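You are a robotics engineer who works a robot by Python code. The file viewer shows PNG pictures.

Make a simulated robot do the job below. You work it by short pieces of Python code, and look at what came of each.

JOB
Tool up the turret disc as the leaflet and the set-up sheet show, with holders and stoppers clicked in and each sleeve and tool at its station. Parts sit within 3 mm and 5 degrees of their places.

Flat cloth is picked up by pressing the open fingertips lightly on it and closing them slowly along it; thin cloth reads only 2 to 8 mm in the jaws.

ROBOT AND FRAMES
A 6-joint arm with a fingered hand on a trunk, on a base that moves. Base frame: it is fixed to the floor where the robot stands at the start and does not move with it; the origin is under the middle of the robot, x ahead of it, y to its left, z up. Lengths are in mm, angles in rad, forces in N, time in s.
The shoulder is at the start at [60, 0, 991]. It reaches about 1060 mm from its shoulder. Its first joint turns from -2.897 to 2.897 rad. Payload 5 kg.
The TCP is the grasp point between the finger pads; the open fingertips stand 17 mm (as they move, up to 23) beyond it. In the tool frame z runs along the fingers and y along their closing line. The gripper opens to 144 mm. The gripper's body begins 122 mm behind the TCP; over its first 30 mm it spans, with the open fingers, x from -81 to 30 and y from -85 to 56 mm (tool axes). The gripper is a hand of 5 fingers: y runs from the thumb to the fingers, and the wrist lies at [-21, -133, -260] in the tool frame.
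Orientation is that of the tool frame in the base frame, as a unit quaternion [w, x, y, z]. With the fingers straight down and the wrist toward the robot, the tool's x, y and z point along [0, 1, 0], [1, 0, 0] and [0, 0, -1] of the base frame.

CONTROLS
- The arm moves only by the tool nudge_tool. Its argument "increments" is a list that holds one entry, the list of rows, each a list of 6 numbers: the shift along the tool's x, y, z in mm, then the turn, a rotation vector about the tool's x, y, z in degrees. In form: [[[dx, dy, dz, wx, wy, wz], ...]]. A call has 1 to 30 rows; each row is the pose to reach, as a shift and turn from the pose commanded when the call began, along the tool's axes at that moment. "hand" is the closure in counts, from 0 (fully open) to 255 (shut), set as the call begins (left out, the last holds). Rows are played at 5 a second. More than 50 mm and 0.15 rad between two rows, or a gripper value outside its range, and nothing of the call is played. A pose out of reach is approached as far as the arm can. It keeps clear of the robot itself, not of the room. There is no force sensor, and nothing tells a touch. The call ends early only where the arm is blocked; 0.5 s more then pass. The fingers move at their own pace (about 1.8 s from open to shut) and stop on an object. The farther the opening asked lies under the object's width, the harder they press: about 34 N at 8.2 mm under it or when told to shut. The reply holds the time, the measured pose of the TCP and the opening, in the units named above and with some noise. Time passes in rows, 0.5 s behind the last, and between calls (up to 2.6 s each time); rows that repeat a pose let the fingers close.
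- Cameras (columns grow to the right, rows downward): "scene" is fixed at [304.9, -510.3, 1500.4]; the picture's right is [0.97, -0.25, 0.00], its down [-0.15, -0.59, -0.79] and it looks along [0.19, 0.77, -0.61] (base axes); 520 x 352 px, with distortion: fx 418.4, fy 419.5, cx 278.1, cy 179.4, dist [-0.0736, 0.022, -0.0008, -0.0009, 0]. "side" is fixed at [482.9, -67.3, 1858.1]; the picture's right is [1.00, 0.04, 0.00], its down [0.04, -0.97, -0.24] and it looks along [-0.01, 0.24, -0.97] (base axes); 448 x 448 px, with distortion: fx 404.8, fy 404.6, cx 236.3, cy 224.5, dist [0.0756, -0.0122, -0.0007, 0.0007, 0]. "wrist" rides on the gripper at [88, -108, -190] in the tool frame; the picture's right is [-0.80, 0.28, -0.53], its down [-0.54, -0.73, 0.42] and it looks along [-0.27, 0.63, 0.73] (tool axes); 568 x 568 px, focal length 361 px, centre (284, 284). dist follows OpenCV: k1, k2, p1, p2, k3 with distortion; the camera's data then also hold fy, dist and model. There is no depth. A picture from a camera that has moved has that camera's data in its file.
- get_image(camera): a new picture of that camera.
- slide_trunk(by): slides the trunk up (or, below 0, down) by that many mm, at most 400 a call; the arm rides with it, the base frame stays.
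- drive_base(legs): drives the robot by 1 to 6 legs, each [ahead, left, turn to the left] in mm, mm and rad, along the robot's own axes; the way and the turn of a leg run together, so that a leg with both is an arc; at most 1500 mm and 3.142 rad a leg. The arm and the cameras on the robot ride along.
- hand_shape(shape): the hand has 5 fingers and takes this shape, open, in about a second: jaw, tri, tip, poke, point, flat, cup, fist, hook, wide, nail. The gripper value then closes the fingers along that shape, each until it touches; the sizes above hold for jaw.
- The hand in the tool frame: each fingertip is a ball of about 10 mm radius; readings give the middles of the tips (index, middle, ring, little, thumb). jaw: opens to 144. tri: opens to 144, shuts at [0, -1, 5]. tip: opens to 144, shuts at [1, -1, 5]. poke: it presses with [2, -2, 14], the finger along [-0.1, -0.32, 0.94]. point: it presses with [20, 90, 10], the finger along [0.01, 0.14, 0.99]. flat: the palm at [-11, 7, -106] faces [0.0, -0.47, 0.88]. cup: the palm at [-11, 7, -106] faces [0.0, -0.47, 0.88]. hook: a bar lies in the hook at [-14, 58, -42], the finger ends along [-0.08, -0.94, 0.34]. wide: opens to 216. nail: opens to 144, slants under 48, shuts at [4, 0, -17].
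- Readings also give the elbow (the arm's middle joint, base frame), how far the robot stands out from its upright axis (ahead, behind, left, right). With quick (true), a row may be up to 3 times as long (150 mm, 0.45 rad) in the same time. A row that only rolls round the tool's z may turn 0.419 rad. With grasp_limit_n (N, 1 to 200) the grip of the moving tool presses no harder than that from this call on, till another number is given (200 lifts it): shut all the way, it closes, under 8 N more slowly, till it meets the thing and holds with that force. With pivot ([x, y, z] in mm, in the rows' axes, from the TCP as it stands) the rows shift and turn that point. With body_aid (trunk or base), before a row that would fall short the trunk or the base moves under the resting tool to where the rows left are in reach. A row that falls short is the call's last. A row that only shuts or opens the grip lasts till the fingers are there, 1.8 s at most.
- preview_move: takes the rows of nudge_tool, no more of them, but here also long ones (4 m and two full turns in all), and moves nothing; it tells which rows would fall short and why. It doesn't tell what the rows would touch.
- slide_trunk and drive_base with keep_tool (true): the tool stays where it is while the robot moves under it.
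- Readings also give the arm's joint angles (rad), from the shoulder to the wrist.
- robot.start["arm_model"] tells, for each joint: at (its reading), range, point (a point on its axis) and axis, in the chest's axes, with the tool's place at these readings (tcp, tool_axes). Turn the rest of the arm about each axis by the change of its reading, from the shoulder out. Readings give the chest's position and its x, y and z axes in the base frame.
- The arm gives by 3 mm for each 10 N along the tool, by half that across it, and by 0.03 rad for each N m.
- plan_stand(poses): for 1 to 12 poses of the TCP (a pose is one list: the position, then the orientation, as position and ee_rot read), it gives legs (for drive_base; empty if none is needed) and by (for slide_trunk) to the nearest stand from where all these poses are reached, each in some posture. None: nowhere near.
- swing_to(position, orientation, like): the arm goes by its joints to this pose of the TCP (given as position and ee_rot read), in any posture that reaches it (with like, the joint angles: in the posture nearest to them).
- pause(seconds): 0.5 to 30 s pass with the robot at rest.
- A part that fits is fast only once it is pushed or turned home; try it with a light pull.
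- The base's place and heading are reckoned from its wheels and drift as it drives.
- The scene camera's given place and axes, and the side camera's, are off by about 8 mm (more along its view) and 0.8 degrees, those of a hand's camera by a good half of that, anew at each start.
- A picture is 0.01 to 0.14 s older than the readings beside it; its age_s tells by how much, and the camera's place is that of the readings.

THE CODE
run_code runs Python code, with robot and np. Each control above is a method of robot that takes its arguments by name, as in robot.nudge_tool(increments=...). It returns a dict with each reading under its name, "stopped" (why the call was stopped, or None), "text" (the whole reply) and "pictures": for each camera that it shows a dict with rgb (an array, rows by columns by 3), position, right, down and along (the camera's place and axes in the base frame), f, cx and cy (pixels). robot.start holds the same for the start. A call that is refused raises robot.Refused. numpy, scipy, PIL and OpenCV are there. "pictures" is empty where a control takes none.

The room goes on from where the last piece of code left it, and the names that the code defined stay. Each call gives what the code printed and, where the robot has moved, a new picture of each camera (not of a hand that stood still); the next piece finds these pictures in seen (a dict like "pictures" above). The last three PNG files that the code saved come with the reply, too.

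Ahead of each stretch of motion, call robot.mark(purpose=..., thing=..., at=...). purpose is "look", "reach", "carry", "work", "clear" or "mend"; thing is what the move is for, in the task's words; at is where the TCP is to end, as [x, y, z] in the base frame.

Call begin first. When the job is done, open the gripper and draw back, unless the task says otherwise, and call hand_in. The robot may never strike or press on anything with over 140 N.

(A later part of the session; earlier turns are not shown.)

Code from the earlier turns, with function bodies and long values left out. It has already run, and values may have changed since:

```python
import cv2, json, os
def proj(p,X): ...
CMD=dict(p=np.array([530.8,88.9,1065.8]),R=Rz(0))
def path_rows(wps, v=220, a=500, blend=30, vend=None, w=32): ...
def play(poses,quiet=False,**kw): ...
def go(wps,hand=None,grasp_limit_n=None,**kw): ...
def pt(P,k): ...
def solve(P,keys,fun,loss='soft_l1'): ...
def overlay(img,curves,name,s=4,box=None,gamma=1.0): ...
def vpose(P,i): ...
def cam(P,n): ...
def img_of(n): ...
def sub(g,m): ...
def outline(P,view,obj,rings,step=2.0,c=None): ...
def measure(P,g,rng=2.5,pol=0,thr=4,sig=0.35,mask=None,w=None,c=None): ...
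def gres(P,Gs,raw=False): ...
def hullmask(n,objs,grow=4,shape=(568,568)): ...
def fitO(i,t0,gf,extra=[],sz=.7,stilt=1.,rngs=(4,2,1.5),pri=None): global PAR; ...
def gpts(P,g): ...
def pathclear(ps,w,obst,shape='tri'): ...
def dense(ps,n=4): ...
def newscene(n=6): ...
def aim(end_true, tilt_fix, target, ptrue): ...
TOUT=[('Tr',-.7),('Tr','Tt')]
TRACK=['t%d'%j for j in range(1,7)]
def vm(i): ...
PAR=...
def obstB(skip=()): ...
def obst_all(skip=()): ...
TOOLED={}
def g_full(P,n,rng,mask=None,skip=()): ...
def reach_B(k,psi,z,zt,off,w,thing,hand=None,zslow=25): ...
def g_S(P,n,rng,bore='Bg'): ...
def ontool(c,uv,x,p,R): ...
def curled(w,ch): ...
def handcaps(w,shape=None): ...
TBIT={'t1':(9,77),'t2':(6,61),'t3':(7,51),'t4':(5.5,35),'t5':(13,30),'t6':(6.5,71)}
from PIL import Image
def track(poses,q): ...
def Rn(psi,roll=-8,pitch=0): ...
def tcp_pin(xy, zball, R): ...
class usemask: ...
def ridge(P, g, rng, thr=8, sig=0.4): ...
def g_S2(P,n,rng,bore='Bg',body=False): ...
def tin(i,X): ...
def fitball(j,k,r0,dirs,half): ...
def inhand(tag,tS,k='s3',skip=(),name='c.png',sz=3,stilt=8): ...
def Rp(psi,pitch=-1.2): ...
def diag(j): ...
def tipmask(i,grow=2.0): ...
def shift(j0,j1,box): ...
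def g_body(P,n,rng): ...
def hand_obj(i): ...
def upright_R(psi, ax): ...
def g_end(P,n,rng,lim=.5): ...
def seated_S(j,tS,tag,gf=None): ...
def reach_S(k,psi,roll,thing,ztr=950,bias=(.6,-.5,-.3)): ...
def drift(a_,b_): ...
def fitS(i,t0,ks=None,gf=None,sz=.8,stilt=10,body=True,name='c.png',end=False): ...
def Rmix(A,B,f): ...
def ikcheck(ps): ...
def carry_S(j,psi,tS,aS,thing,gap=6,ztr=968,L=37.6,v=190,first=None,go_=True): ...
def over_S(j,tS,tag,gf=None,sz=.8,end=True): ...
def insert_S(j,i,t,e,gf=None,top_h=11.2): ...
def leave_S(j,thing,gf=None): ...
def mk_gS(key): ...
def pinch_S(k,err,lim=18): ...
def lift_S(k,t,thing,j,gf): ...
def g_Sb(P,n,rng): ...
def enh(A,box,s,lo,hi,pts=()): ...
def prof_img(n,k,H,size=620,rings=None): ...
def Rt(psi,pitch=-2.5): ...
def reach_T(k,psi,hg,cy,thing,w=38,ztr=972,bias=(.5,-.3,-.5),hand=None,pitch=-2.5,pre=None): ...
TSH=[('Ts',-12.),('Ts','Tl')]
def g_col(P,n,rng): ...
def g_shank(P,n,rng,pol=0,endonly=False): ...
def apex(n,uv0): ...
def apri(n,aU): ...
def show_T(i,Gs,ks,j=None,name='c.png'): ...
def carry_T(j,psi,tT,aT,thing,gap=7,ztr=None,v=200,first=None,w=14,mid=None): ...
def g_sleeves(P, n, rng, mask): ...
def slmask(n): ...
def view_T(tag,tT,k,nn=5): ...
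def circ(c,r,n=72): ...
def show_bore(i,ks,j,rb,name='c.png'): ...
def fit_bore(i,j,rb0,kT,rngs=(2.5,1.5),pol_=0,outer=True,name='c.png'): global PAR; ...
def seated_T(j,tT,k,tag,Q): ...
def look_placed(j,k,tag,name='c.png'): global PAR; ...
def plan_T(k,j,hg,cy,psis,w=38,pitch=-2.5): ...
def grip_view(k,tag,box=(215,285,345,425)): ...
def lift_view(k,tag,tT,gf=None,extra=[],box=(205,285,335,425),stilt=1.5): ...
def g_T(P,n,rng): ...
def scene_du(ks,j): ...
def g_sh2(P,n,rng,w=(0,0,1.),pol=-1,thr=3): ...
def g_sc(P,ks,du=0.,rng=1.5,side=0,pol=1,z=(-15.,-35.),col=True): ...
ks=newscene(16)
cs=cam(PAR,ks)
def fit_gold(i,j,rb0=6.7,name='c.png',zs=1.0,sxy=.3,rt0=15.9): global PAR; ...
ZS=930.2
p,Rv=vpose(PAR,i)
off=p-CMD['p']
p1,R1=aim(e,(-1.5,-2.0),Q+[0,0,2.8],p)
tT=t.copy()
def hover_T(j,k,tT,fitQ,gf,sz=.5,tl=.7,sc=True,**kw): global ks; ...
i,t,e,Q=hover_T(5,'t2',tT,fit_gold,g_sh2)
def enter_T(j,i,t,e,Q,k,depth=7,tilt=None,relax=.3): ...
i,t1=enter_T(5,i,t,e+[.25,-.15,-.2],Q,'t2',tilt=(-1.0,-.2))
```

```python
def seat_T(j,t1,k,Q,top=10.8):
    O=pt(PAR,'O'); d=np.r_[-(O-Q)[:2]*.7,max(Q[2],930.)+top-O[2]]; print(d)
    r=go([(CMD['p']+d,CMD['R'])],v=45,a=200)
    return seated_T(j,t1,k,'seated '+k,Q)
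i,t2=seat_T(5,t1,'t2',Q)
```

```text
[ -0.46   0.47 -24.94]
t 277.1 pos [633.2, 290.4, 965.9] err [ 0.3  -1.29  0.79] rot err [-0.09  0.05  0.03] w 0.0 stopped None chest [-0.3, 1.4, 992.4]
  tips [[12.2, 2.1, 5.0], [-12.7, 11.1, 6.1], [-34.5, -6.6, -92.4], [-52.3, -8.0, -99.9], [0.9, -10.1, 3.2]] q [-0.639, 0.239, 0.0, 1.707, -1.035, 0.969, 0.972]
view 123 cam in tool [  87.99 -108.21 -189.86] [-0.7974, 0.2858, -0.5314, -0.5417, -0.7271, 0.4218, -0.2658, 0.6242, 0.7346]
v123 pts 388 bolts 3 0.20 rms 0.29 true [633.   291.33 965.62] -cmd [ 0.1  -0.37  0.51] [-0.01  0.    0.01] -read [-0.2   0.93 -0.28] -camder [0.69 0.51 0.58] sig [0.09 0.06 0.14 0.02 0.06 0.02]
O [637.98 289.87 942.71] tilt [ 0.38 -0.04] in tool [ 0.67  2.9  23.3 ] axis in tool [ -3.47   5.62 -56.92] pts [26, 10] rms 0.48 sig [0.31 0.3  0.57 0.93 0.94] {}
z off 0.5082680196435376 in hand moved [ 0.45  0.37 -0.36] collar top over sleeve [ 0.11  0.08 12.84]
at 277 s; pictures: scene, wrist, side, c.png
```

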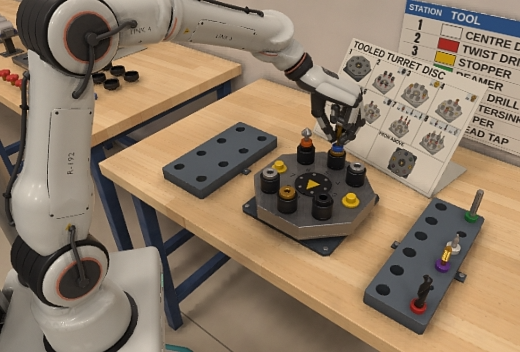

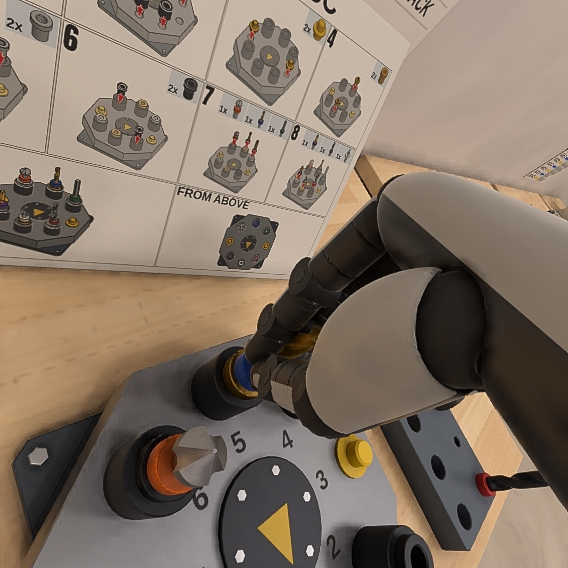

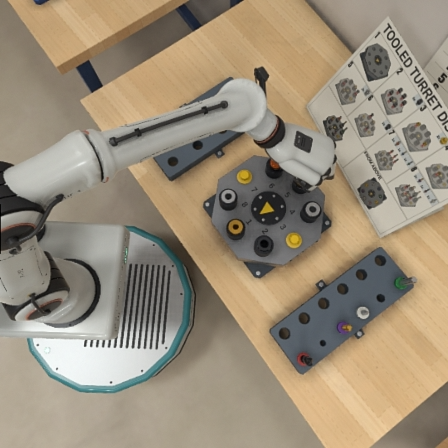

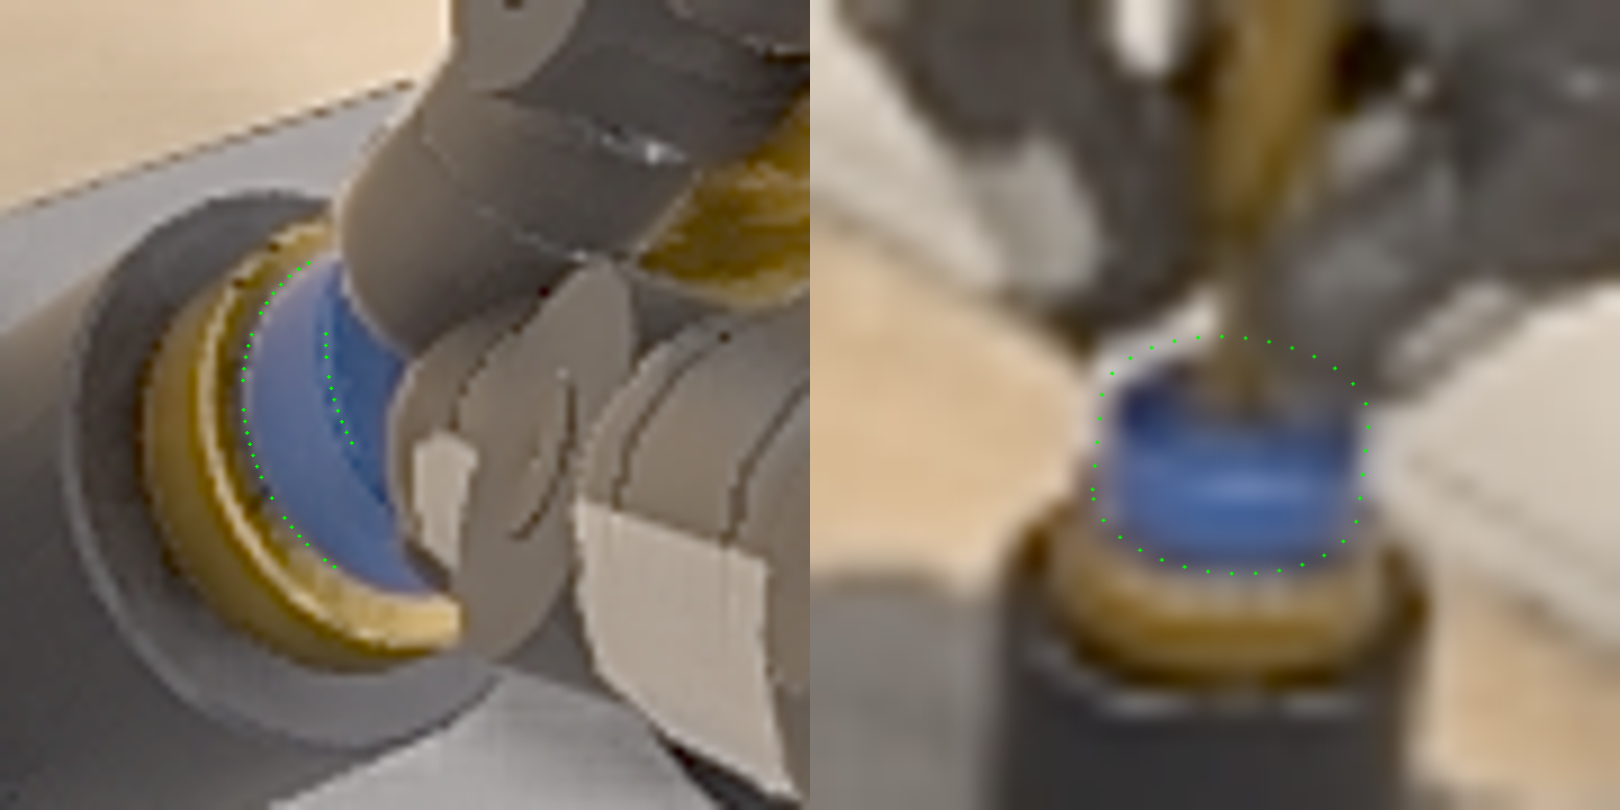

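```python
def leave_T(j,k,thing,hand=187,w=38,extra=0):
    TOOLED[j]=k; p=CMD['p'].copy(); R=CMD['R']; zt=942+TBIT[k][1]+28+extra; e_=np.r_[p[:2],zt]
    ob=obst_all(); ps=[(p,R)]+path_rows([(e_,R)],v=160)
    cl=pathclear(dense(ps),w,{q:x for q,x in ob.items() if q not in('tool%d'%j,'bit%d'%j)}); own=pathclear(dense(ps),w,{'b':ob['bit%d'%j]}); print('clear',cl,'own',own); assert cl[0]>3 and own[0]>2
    robot.mark(purpose='clear',thing=thing,at=[float(x) for x in e_])
    return play(ps,hand=hand)
r=leave_T(5,'t2','drill (blue collar)')
i=look_placed(5,'t2','t2 placed')
plan_T('t6',4,19,2.6,(-40,-30,-20,-15,-10,-5,0,10))
```

```text
clear (7.7, 'bit6') own (10.7, 'b')
t 279.2 pos [632.7, 290.1, 1031.7] err [-0.2  -1.59 -0.3 ] rot err [-0.    0.13  0.12] w 40.8 stopped None chest [-0.2, 1.5, 992.3]
  tips [[11.5, 28.9, 5.2], [-13.5, 30.1, 5.0], [-34.9, -9.7, -79.2], [-51.7, -12.5, -87.9], [-0.1, -29.4, 3.8]] q [-0.639, 0.201, 0.0, 1.593, -0.991, 1.107, 0.796]
view 124 cam in tool [  89.08 -106.85 -189.66] [-0.7973, 0.282, -0.5336, -0.54, -0.7281, 0.4221, -0.2695, 0.6247, 0.7328]
v124 pts 394 bolts 5 0.13 rms 0.28 true [ 632.45  291.28 1030.38] -cmd [-0.45 -0.42 -1.62] [-0.02  0.1  -0.04] -read [-0.25  1.18 -1.32] -camder [-0.8   0.68 -0.78] sig [0.17 0.08 0.18 0.03 0.07 0.02]
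O [637.79 289.71 939.16] tilt [0.06 0.23] in tool [ 4.35 -3.24 91.23] axis in tool [ -3.13   5.73 -56.93] pts [19, 16] rms 0.76 sig [0.31 0.26 0.8  0.49 0.57] {}
collar top over holder [-0.18 -0.08 19.02]
-40 pick (66.5, 't4b') place (24.7, 'bit5') leaf 173 ik (27.0, [-0.19, 0.92, 0.0, 0.57, -0.97, 1.45, 0.55]) (70.2, [-0.55, 0.31, 0.0, 1.42, -1.12, 1.48, 1.0])
-30 pick (68.0, 't4b') place (28.9, 'st4') leaf 168 ik (38.0, [-0.16, 0.83, 0.0, 0.74, -0.83, 1.24, 0.47]) (73.0, [-0.53, 0.25, 0.0, 1.51, -1.03, 1.3, 0.91])
-20 pick (71.7, 't4b') place (28.9, 'st4') leaf 164 ik (43.7, [-0.13, 0.77, 0.0, 0.84, -0.67, 1.1, 0.31]) (70.3, [-0.49, 0.23, 0.0, 1.7, -0.95, 0.98, 0.96])
-15 pick (74.3, 't4b') place (28.9, 'st4') leaf 162 ik (45.4, [-0.11, 0.75, 0.0, 0.87, -0.58, 1.04, 0.21]) (66.5, [-0.47, 0.21, 0.0, 1.73, -0.9, 0.9, 0.88])
-10 pick (77.2, 't4b') place (28.9, 'st4') leaf 161 ik (46.6, [-0.09, 0.74, 0.0, 0.88, -0.49, 1.0, 0.09]) (62.2, [-0.45, 0.19, 0.0, 1.75, -0.83, 0.82, 0.78])
-5 pick (73.6, 't4b') place (28.9, 'st4') leaf 160 ik (47.3, [-0.07, 0.74, 0.0, 0.89, -0.4, 0.98, -0.04]) (57.8, [-0.43, 0.18, 0.0, 1.77, -0.74, 0.75, 0.67])
0 pick (70.1, 't4b') place (28.9, 'st4') leaf 159 ik (47.3, [-0.05, 0.74, 0.0, 0.89, -0.3, 0.97, -0.18]) (53.8, [-0.4, 0.16, 0.0, 1.78, -0.64, 0.69, 0.53])
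10 pick (63.8, 't4b') place (28.8, 'st4') leaf 158 ik (45.4, [-0.02, 0.76, 0.0, 0.85, -0.13, 1.0, -0.48]) (48.0, [-0.35, 0.15, 0.0, 1.8, -0.38, 0.6, 0.18])
at 279 s; pictures: scene, wrist, side, c.png
```

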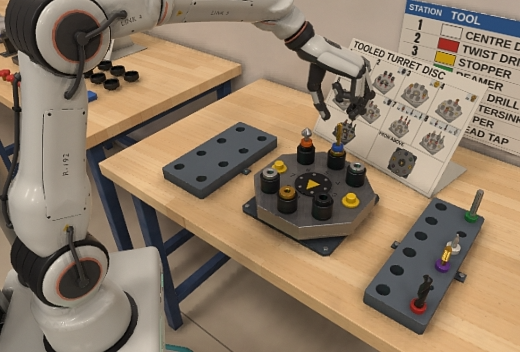

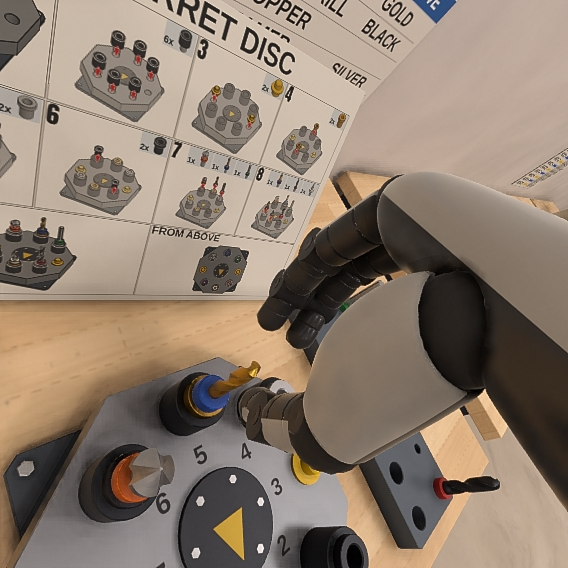

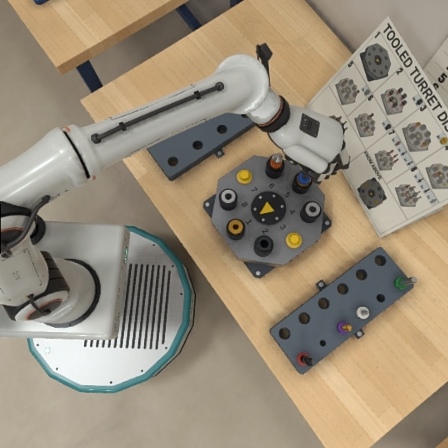

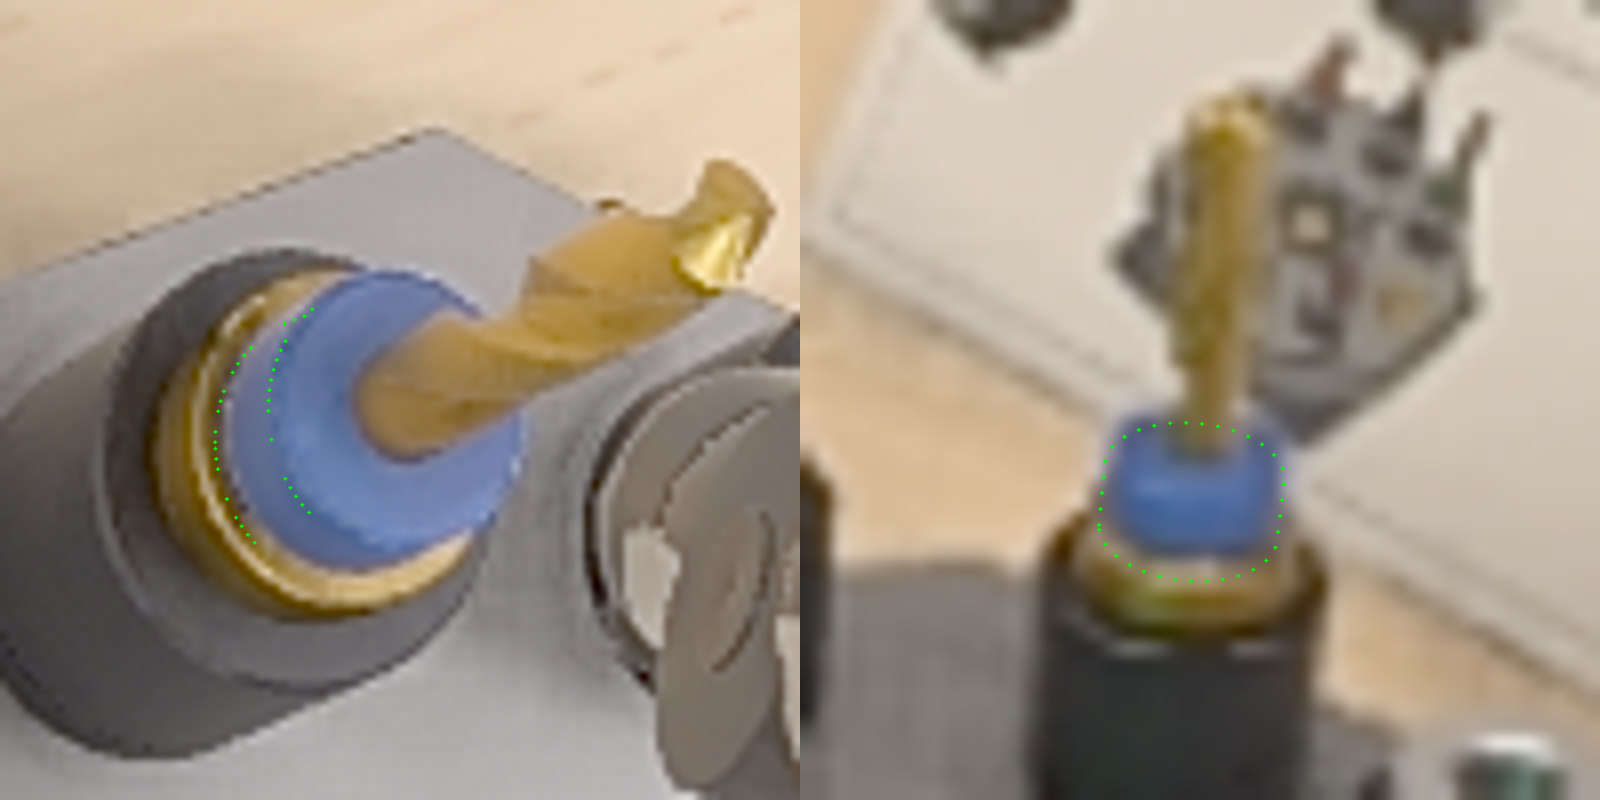

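```python
i,err=reach_T('t6',-12,19,2.0,'reamer (green collar)',w=40,ztr=992,bias=(.3,-.8,-1.))
```

```text
rows 14 clear (7.4, 'bit5') own (13.0, 't6b') leaf 107.4 ((48.6, [-0.1, 0.75, 0.0, 0.92, -0.52, 0.96, 0.17]), 0.15)
t 282.5 pos [883.7, 57.6, 889.1] err [ 0.98 -1.43 -0.98] rot err [-0.01 -0.19  0.23] w 40.8 stopped None chest [1.3, 1.1, 992.5]
  tips [[11.5, 28.9, 5.2], [-13.5, 30.1, 5.0], [-34.9, -9.7, -79.2], [-51.7, -12.5, -87.9], [-0.1, -29.4, 3.8]] q [-0.098, 0.764, 0.0, 1.087, -0.517, 0.75, 0.305]
view 125 cam in tool [  88.63 -107.61 -190.3 ] [-0.7958, 0.2845, -0.5346, -0.5425, -0.7273, 0.4204, -0.2692, 0.6246, 0.7331]
v125 pts 83 bolts 0 0.00 rms 0.35 true [883.13  58.7  890.82] -cmd [ 0.41 -0.33  0.74] [-0.01 -0.04  0.14] -read [-0.57  1.1   1.72] -camder [-0.24  0.92  1.62] sig [0.17 0.16 0.28 0.12 0.12 0.08]
to go [-0.11 -0.47 -1.74] t6 in tool [-0.49  1.07 25.52]
at 282 s; pictures: scene, wrist, side, c.png
```

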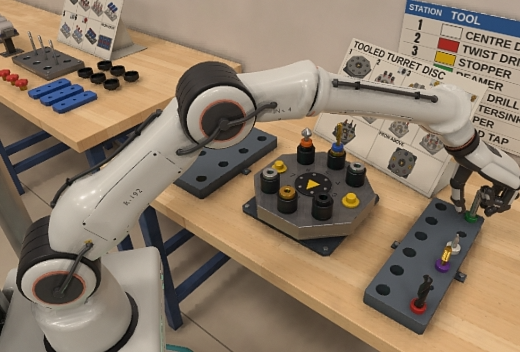

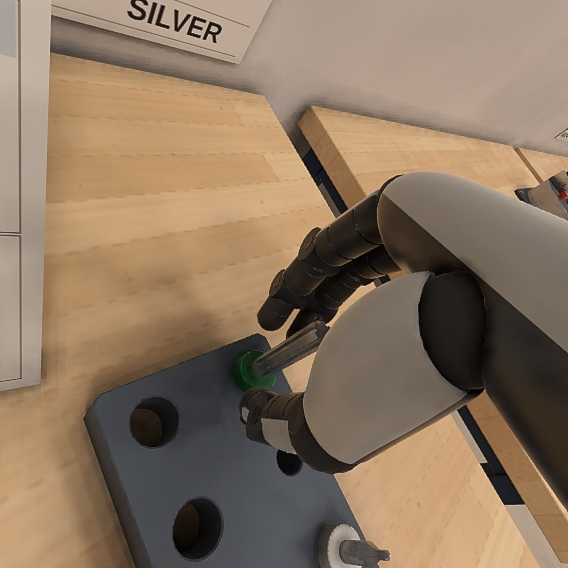

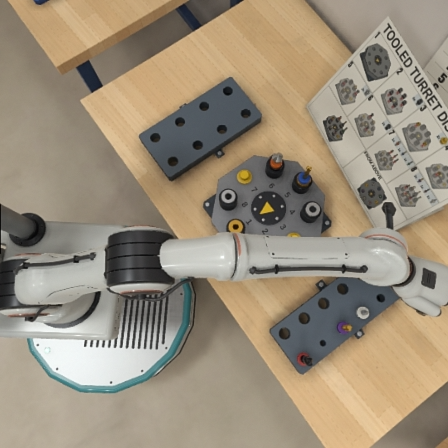

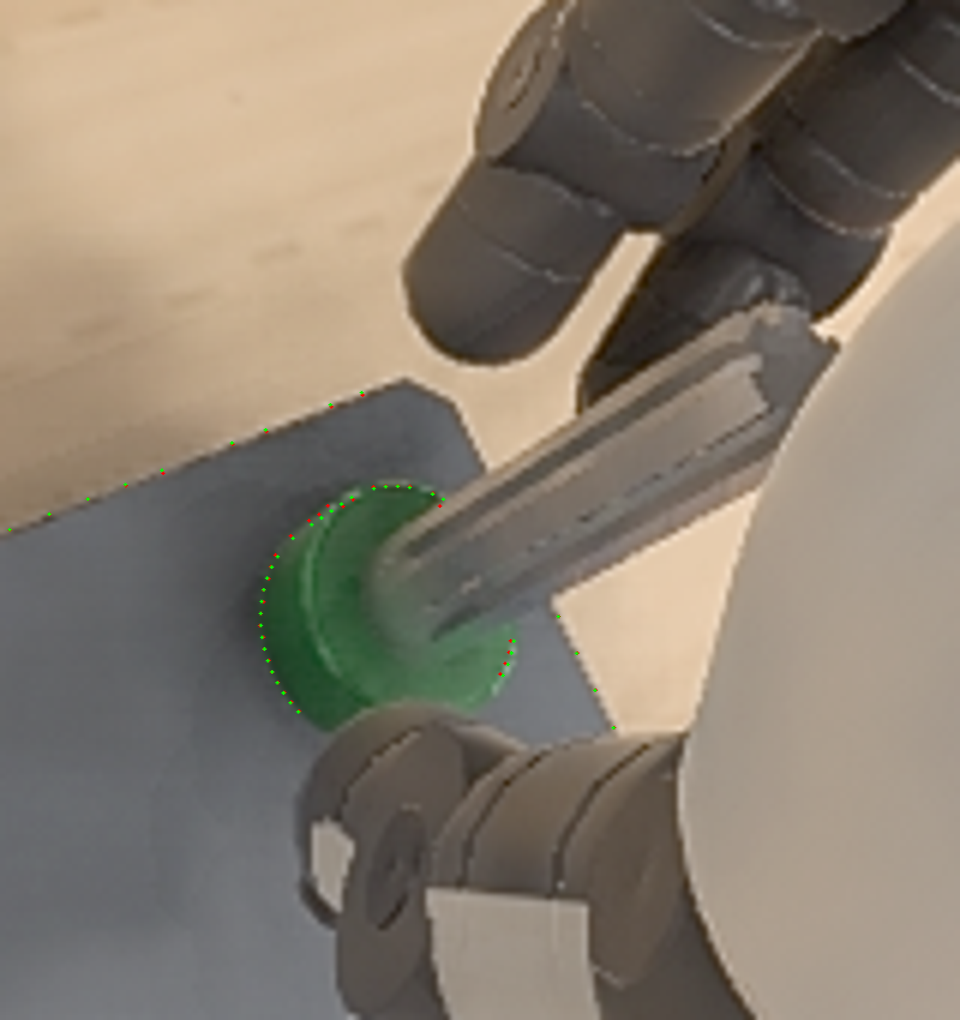

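```python
p=CMD['p']+[-.3,-.1,-.6]; R=CMD['R']
r=play([(p,R)]*6,hand=255,grasp_limit_n=12)
i,tT=grip_view('t6','t6 gripped')
```

```text
t 285.6 pos [883.4, 57.1, 888.3] err [ 0.98 -1.83 -1.18] rot err [-0.   -0.19  0.14] w 5.6 stopped None chest [1.3, 1.1, 992.5]
  tips [[12.6, 8.9, 5.5], [-12.5, 9.7, 5.3], [-33.8, -7.6, -92.9], [-52.3, -7.7, -99.3], [0.1, -16.2, 3.7]] q [-0.098, 0.764, 0.0, 1.089, -0.517, 0.747, 0.307]
view 126 cam in tool [  89.67 -107.26 -190.68] [-0.7957, 0.2854, -0.5343, -0.5435, -0.7258, 0.4217, -0.2674, 0.6259, 0.7326]
v126 pts 50 bolts 0 0.00 rms 0.23 true [882.74  59.11 890.68] -cmd [0.32 0.17 1.2 ] [-0.07 -0.02  0.15] -read [-0.66  2.01  2.38] -camder [-1.32  0.59  1.81] sig [0.18 0.3  0.27 0.13 0.14 0.1 ]
O [884.43  57.97 865.49] tilt [ 0.74 -0.17] in tool [-0.74  0.77 25.24] axis in tool [ -0.83   2.52 -57.24] pts [29, 17] rms 0.35 sig [0.35 0.32 0.71 0.9  0.71] {}
rack place in tool [-0.77  1.54 25.4 ]
at 286 s; pictures: scene, wrist, side, c.png
```

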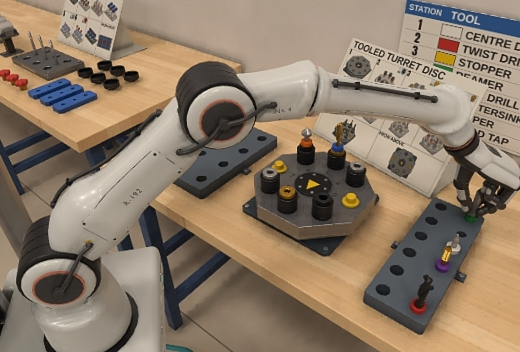

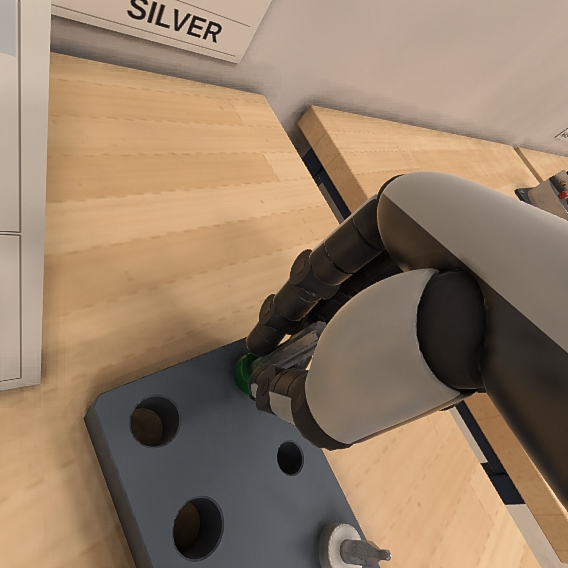

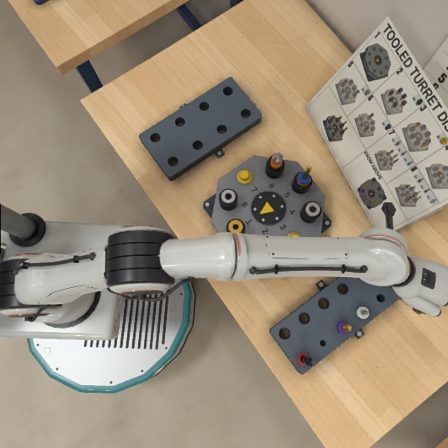

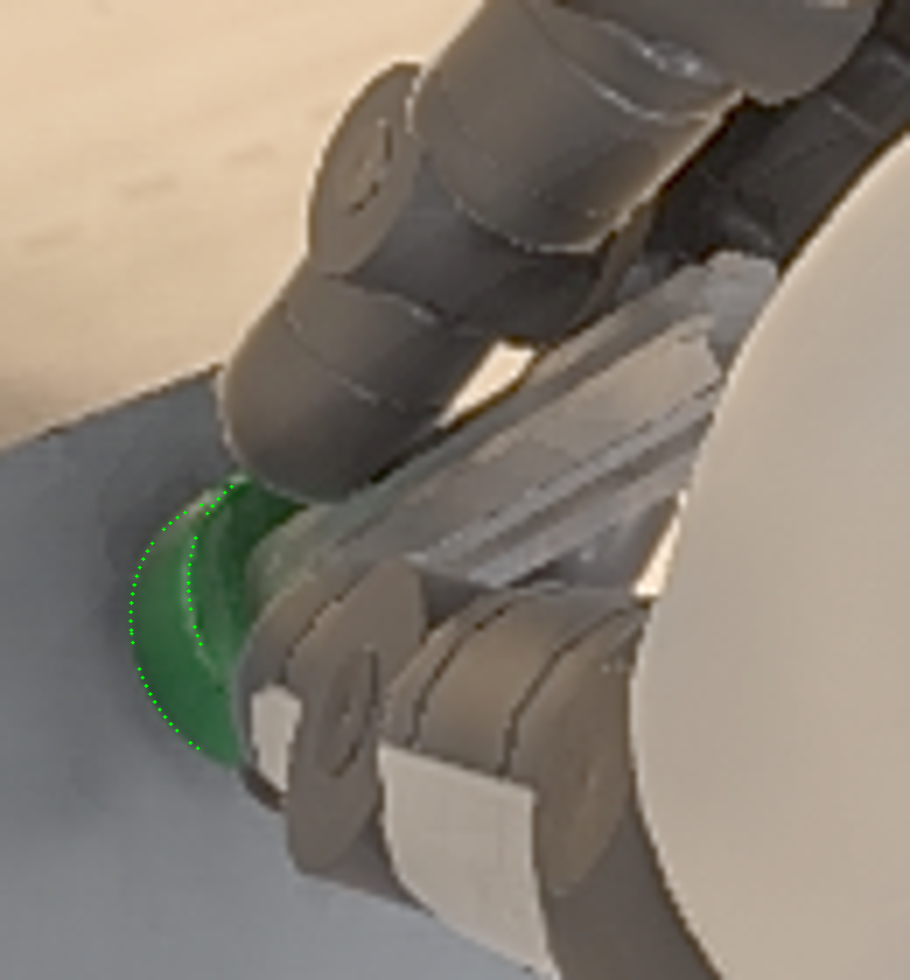

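```python
TRACK.remove('t6'); PAR['Ts']=7.0; PAR['Tl']=-42.
tT=np.array([-.4,.8,24.8]); aT=np.array([-.6,3.3,-57.2]); aT/=np.linalg.norm(aT)
r=carry_T(4,-12,tT,aT,'reamer (green collar)',gap=6,v=180,w=6,first=lambda a,R0,R:[(a+[0,0,36],R0,70),(np.r_[a[:2],1010],R0,140)])
i=view_T('t6 over K4',tT,'t6'); ks=newscene(12)
Gs,t=fitO(i,tT,lambda P,n,rng:g_col(P,n,rng)+g_shank(P,n,rng),[],sz=.5,stilt=2,rngs=(4,2,1.5)); e=show_T(i,Gs,ks); print(e-np.r_[pt(PAR,'K4')[:2],ZS])
```

```text
rows 14 load (5.3, 'sl4') hand (50.0, 'bit5') leaf 115.1 ik ((46.5, [-0.1, 0.74, 0.0, 0.88, -0.53, 1.02, 0.14]), 0.15)
t 288.9 pos [656.1, 215.6, 1003.4] err [-1.14 -0.62 -0.01] rot err [-0.19 -0.   -0.02] w 1.5 stopped None chest [2.0, 1.8, 993.6]
  tips [[13.0, 8.4, 6.1], [-11.9, 8.0, 6.3], [-35.5, -6.3, -92.6], [-52.3, -7.7, -99.3], [0.3, -15.0, 4.1]] q [-0.471, 0.164, 0.0, 1.696, -0.864, 0.937, 0.757]
view 127 cam in tool [  87.99 -107.52 -189.52] [-0.7969, 0.2828, -0.5338, -0.5417, -0.7258, 0.4241, -0.2675, 0.6271, 0.7315]
v127 pts 440 bolts 3 0.47 rms 0.26 true [ 655.7   215.56 1002.76] -cmd [-1.54 -0.67 -0.65] [-0.23 -0.21 -0.03] -read [-0.4  -0.04 -0.64] -camder [-0.81  0.14 -0.18] sig [0.14 0.07 0.16 0.03 0.07 0.02]
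O [657.04 215.45 978.16] tilt [0.84 1.23] in tool [ 0.51 -0.2  24.63] axis in tool [ -1.35   4.93 -57.07] pts [31, 14, 24] rms 0.33 sig [0.29 0.25 0.51 0.39 0.43] {}
end [656.14 216.07 936.17]
[-3.44  1.15  5.97]
at 289 s; pictures: scene, wrist, side, c.png
```

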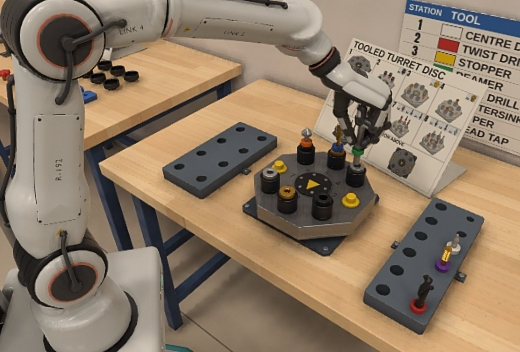

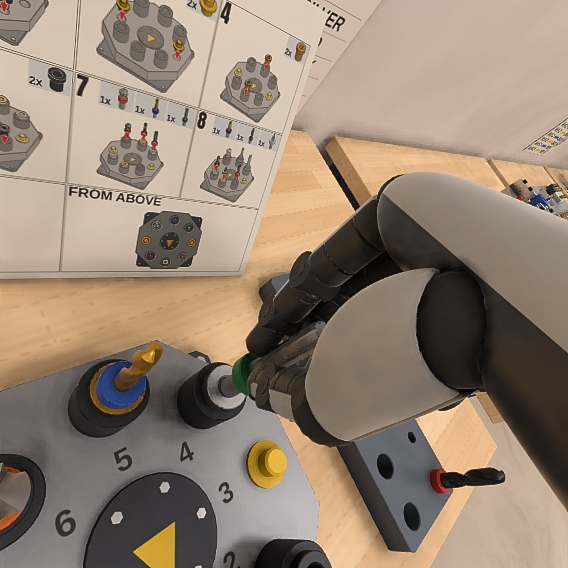

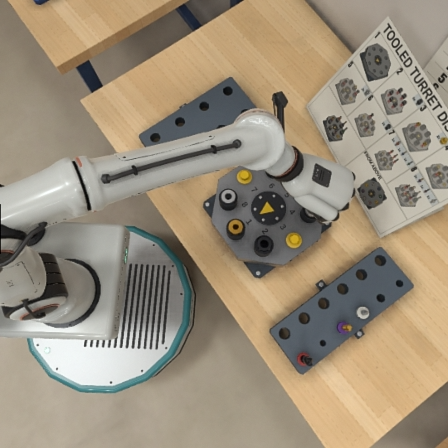

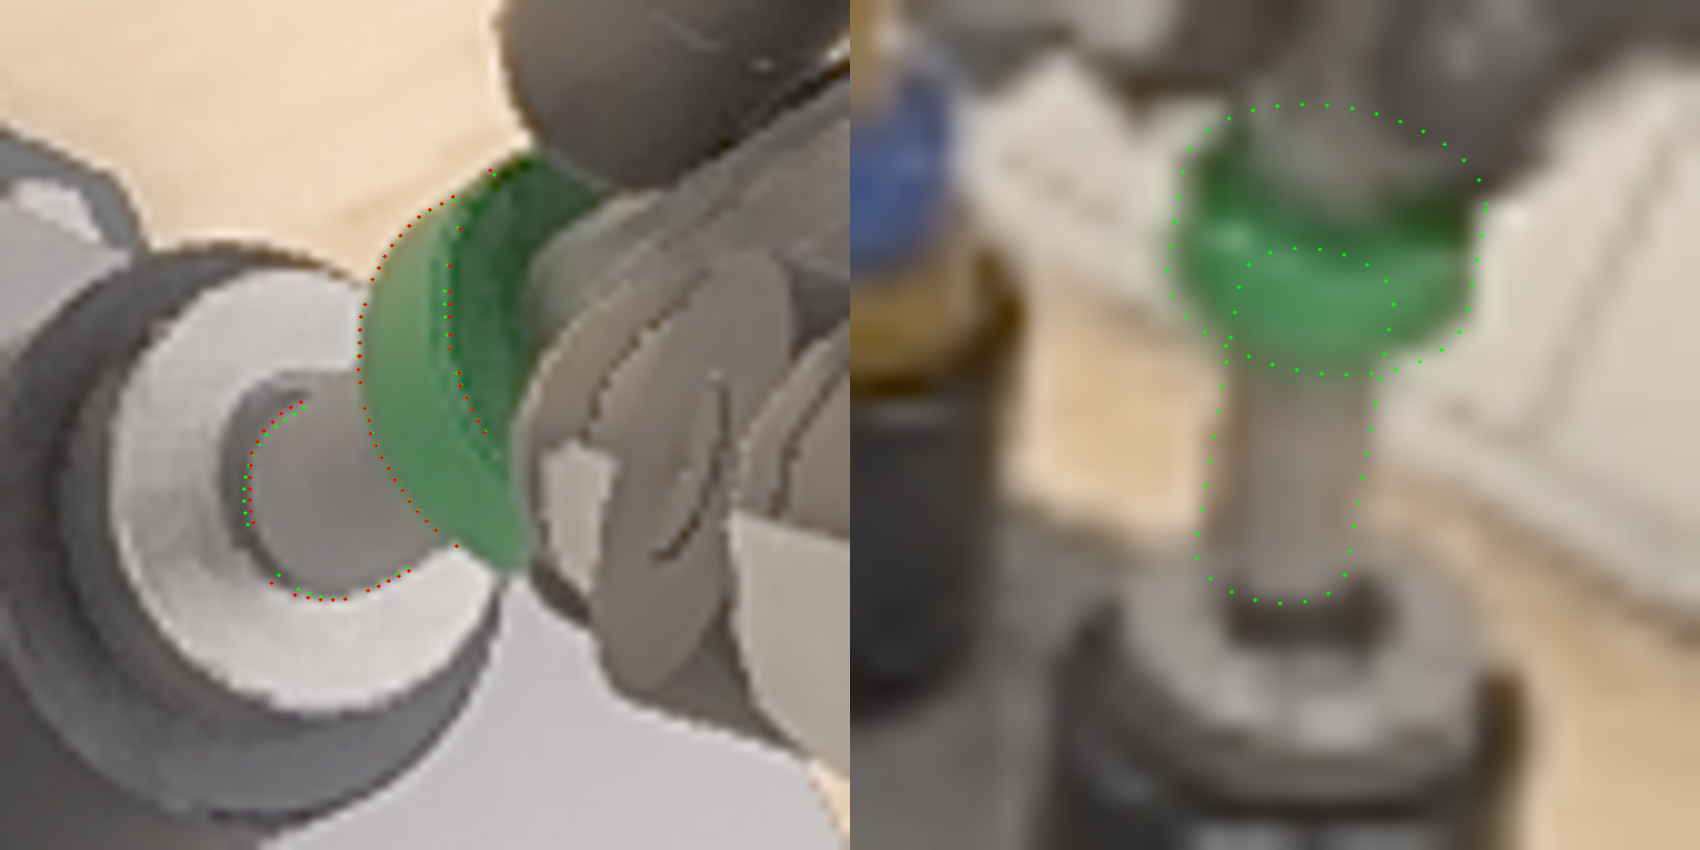

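```python
def g_sh3(P,n,rng):
    g=outline(P,n,'O',TSH,.9); fl=hullmask(n,[('O',TOUT)],2)
    with usemask(int(n[1:]),tipmask(int(n[1:]),3)):
        return [measure(P,sub(g,g['nr'][:,0]<-.45),min(rng,1.5),-1,thr=2,sig=.35,mask=fl),measure(P,sub(g,(g['nr'][:,0]>.1)&(g['nr'][:,1]>0)),min(rng,2),0,thr=4,sig=.3,mask=fl)]
du=scene_du(ks,4)[0]; print(du)
Gs,t=fitO(i,tT,lambda P,n,rng:g_col(P,n,rng)+g_shank(P,n,rng)+g_sc(P,ks,du,z=(-15.,-30.)),['Ts','Tl'],sz=.7,stilt=3,rngs=(4,2,1.5),pri=lambda P:[(P['Tl']+42)/.7,(P['Ts']-7)/.3]); e=show_T(i,Gs,ks)
fit_silver=lambda i,j,name='d.png':fit_gold(i,j,8.3,name,rt0=16.6)
Q=fit_silver(i,4); print(e-Q)
```

```text
0.08738479612980363
O [656.91 215.54 978.4 ] tilt [0.69 0.74] in tool [ 0.57 -0.33 24.38] axis in tool [ -1.3    4.42 -57.11] pts [31, 14, 26, 12, 11] rms 0.27 sig [0.27 0.26 0.5  0.59 0.59 0.14 0.77] {'Ts': 7.31, 'Tl': -41.34}
end [656.37 216.04 937.07]
Q-K [0.05 0.05 0.12] rb 8.43 rt 16.85 pts [23, 68] sig [0.19 0.21 0.48 0.13 0.07]
[-3.25  1.07  6.75]
at 289 s; pictures: c.png, d.png
```

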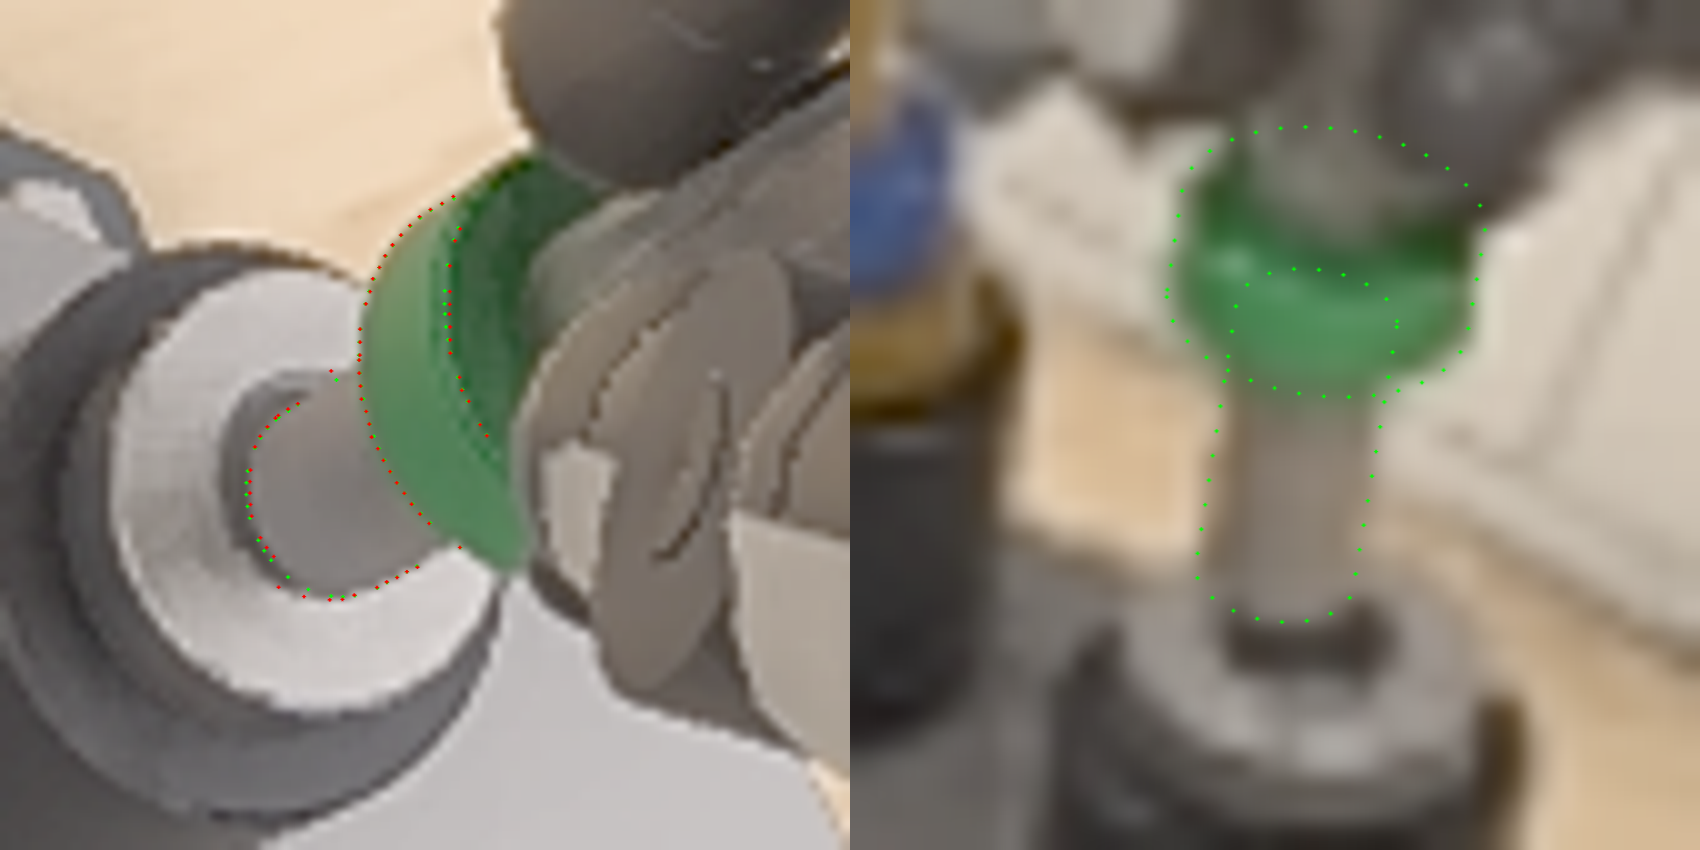

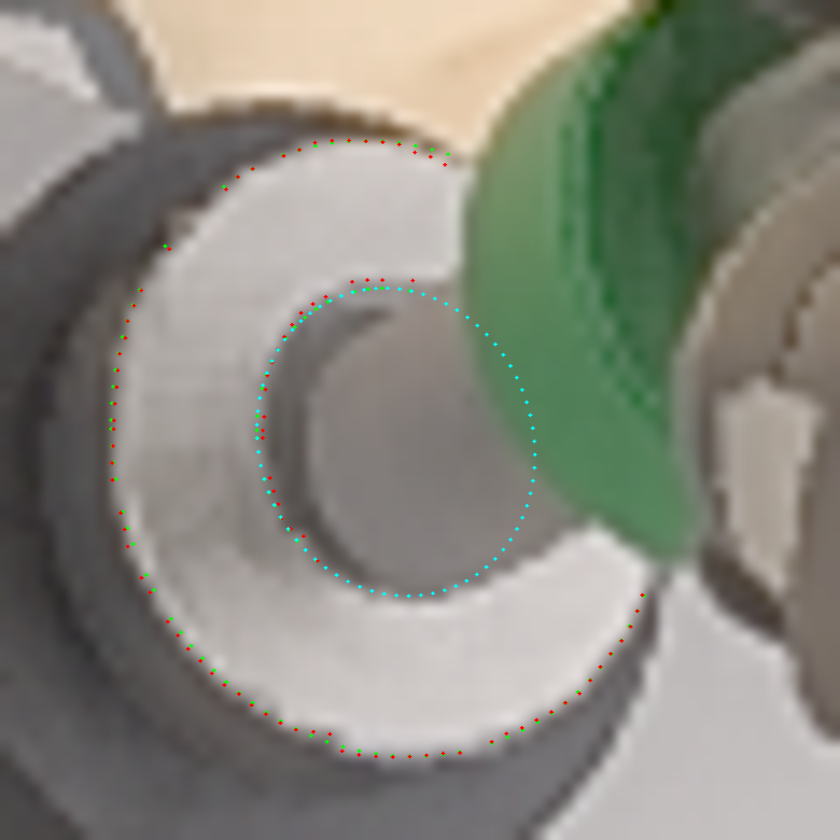

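```python
i,t1=enter_T(4,i,t,e,Q,'t6',depth=6,relax=.75)
```

```text
shift [ 1.25 -0.78 -4.76]
t 290.1 pos [658.4, 215.2, 990.7] err [-0.09 -0.24  0.06] rot err [ 0.2   0.2  -0.03] w 1.5 stopped None chest [2.0, 1.8, 993.6]
  tips [[13.0, 8.4, 6.1], [-12.2, 8.5, 4.9], [-35.5, -6.3, -92.6], [-52.3, -7.7, -99.3], [0.3, -15.0, 4.1]] q [-0.473, 0.173, 0.0, 1.721, -0.89, 0.901, 0.806]
view 128 cam in tool [  89.   -107.53 -187.95] [-0.7961, 0.2836, -0.5346, -0.5427, -0.7254, 0.4234, -0.2677, 0.6271, 0.7314]
v128 pts 439 bolts 3 0.40 rms 0.25 true [658.03 215.18 989.97] -cmd [-0.45 -0.26 -0.67] [ 0.14 -0.09 -0.03] -read [-0.37 -0.02 -0.73] -camder [-1.07 -0.67  1.25] sig [0.11 0.06 0.14 0.03 0.06 0.02]
O [659.46 215.07 965.66] tilt [ 0.02 -0.03] in tool [ 0.6  -0.37 24.35] axis in tool [ -0.99   4.19 -57.14] pts [30] rms 0.12 sig [0.36 0.33 0.69 0.5  0.5 ] {}
z offsets -0.649719075494545 -0.6682599268735885 in hand moved [ 0.03 -0.05 -0.03]
at 290 s; pictures: scene, wrist, side, c.png
```

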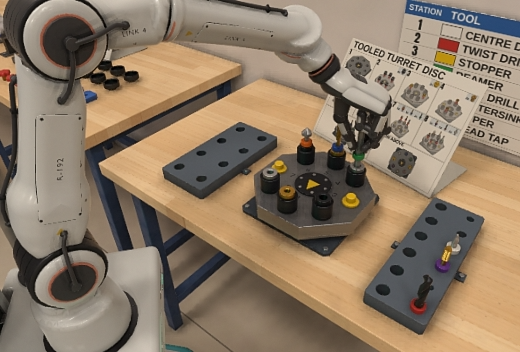

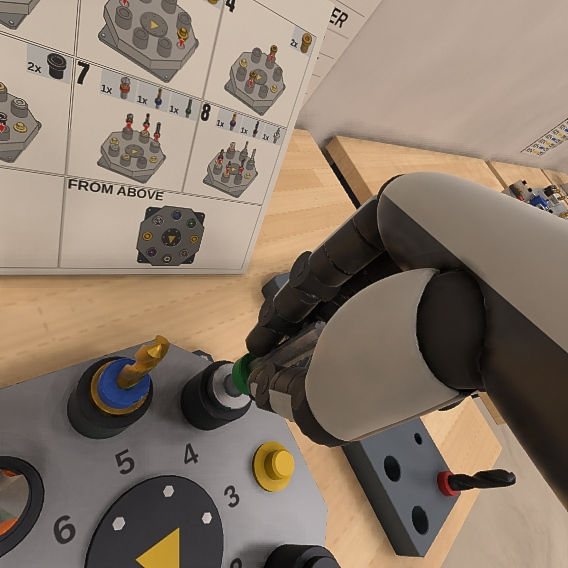

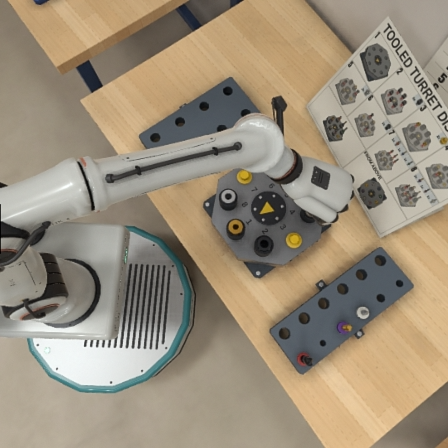

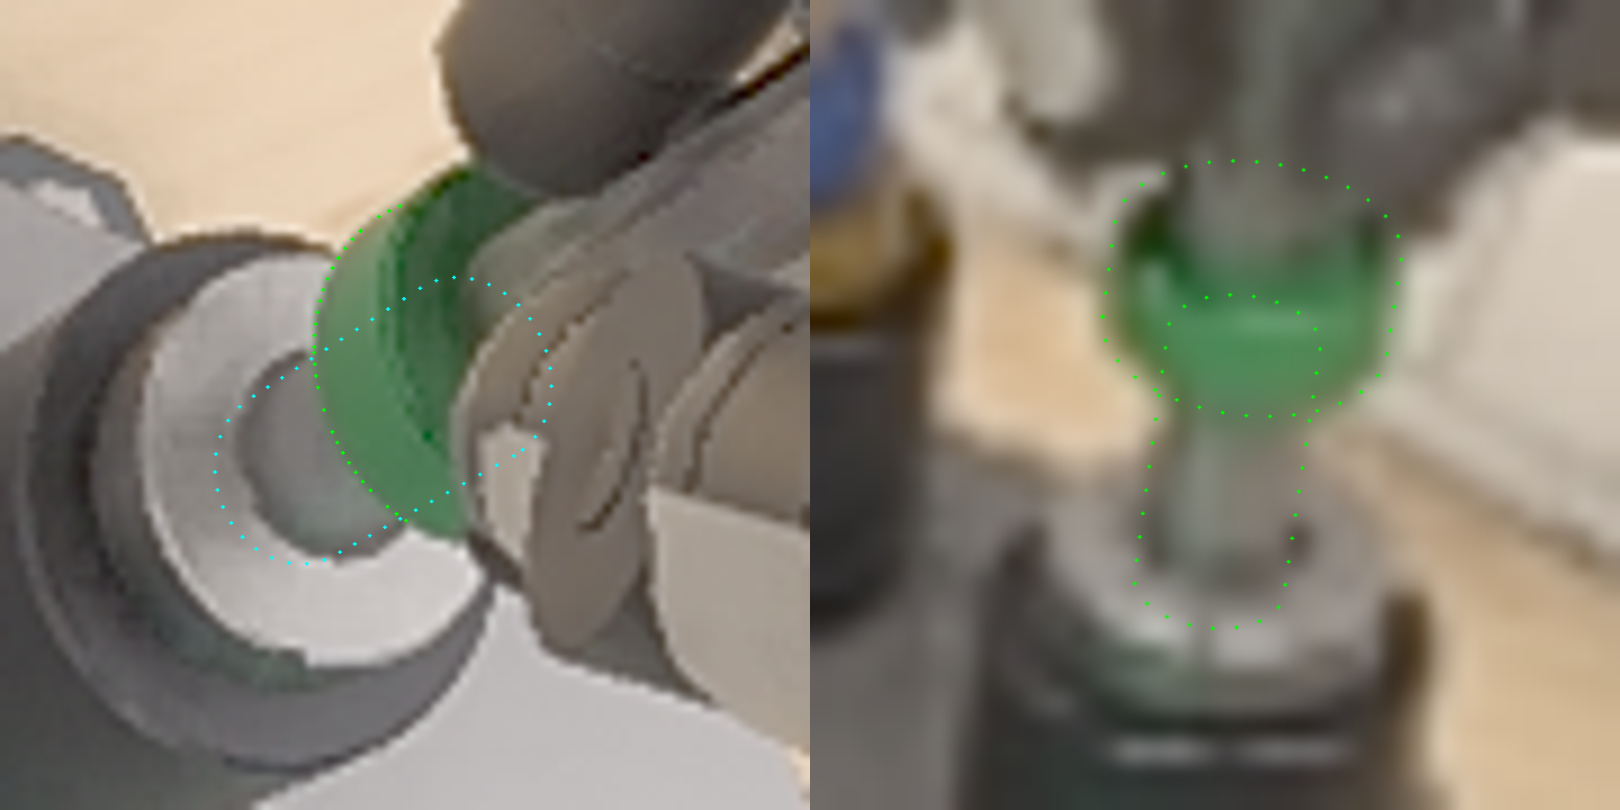

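```python
i,t2=seat_T(4,t1,'t6',Q,top=11.0)
```

```text
[  0.11  -0.07 -24.34]
t 291.1 pos [658.7, 215.1, 966.3] err [ 0.1  -0.27 -0.01] rot err [ 0.18  0.04 -0.02] w 1.5 stopped None chest [2.0, 1.8, 993.7]
  tips [[13.0, 8.4, 6.1], [-12.2, 8.5, 4.9], [-35.5, -6.3, -92.6], [-52.3, -7.7, -99.3], [0.3, -15.0, 4.1]] q [-0.473, 0.188, 0.0, 1.759, -0.913, 0.85, 0.873]
view 129 cam in tool [  88.9  -107.46 -190.16] [-0.7962, 0.2841, -0.5342, -0.5429, -0.7251, 0.4236, -0.267, 0.6273, 0.7316]
v129 pts 449 bolts 3 0.35 rms 0.27 true [658.23 215.12 966.66] -cmd [-0.37 -0.25  0.35] [ 0.14 -0.13 -0.01] -read [-0.47  0.02  0.36] -camder [-1.16 -0.71  0.17] sig [0.09 0.05 0.14 0.02 0.06 0.02]
O [659.26 215.01 939.25] tilt [11.32  2.93] in tool [ 0.56 -1.01 27.41] axis in tool [-11.32   9.33 -55.39] pts [28, 17] rms 0.51 sig [0.39 0.35 0.78 1.71 2.37] {}
z off 0.35406276635183076 in hand moved [-0.04 -0.64  3.06] collar top over sleeve [-0.36  0.04  8.93]
at 291 s; pictures: scene, wrist, side, c.png
```

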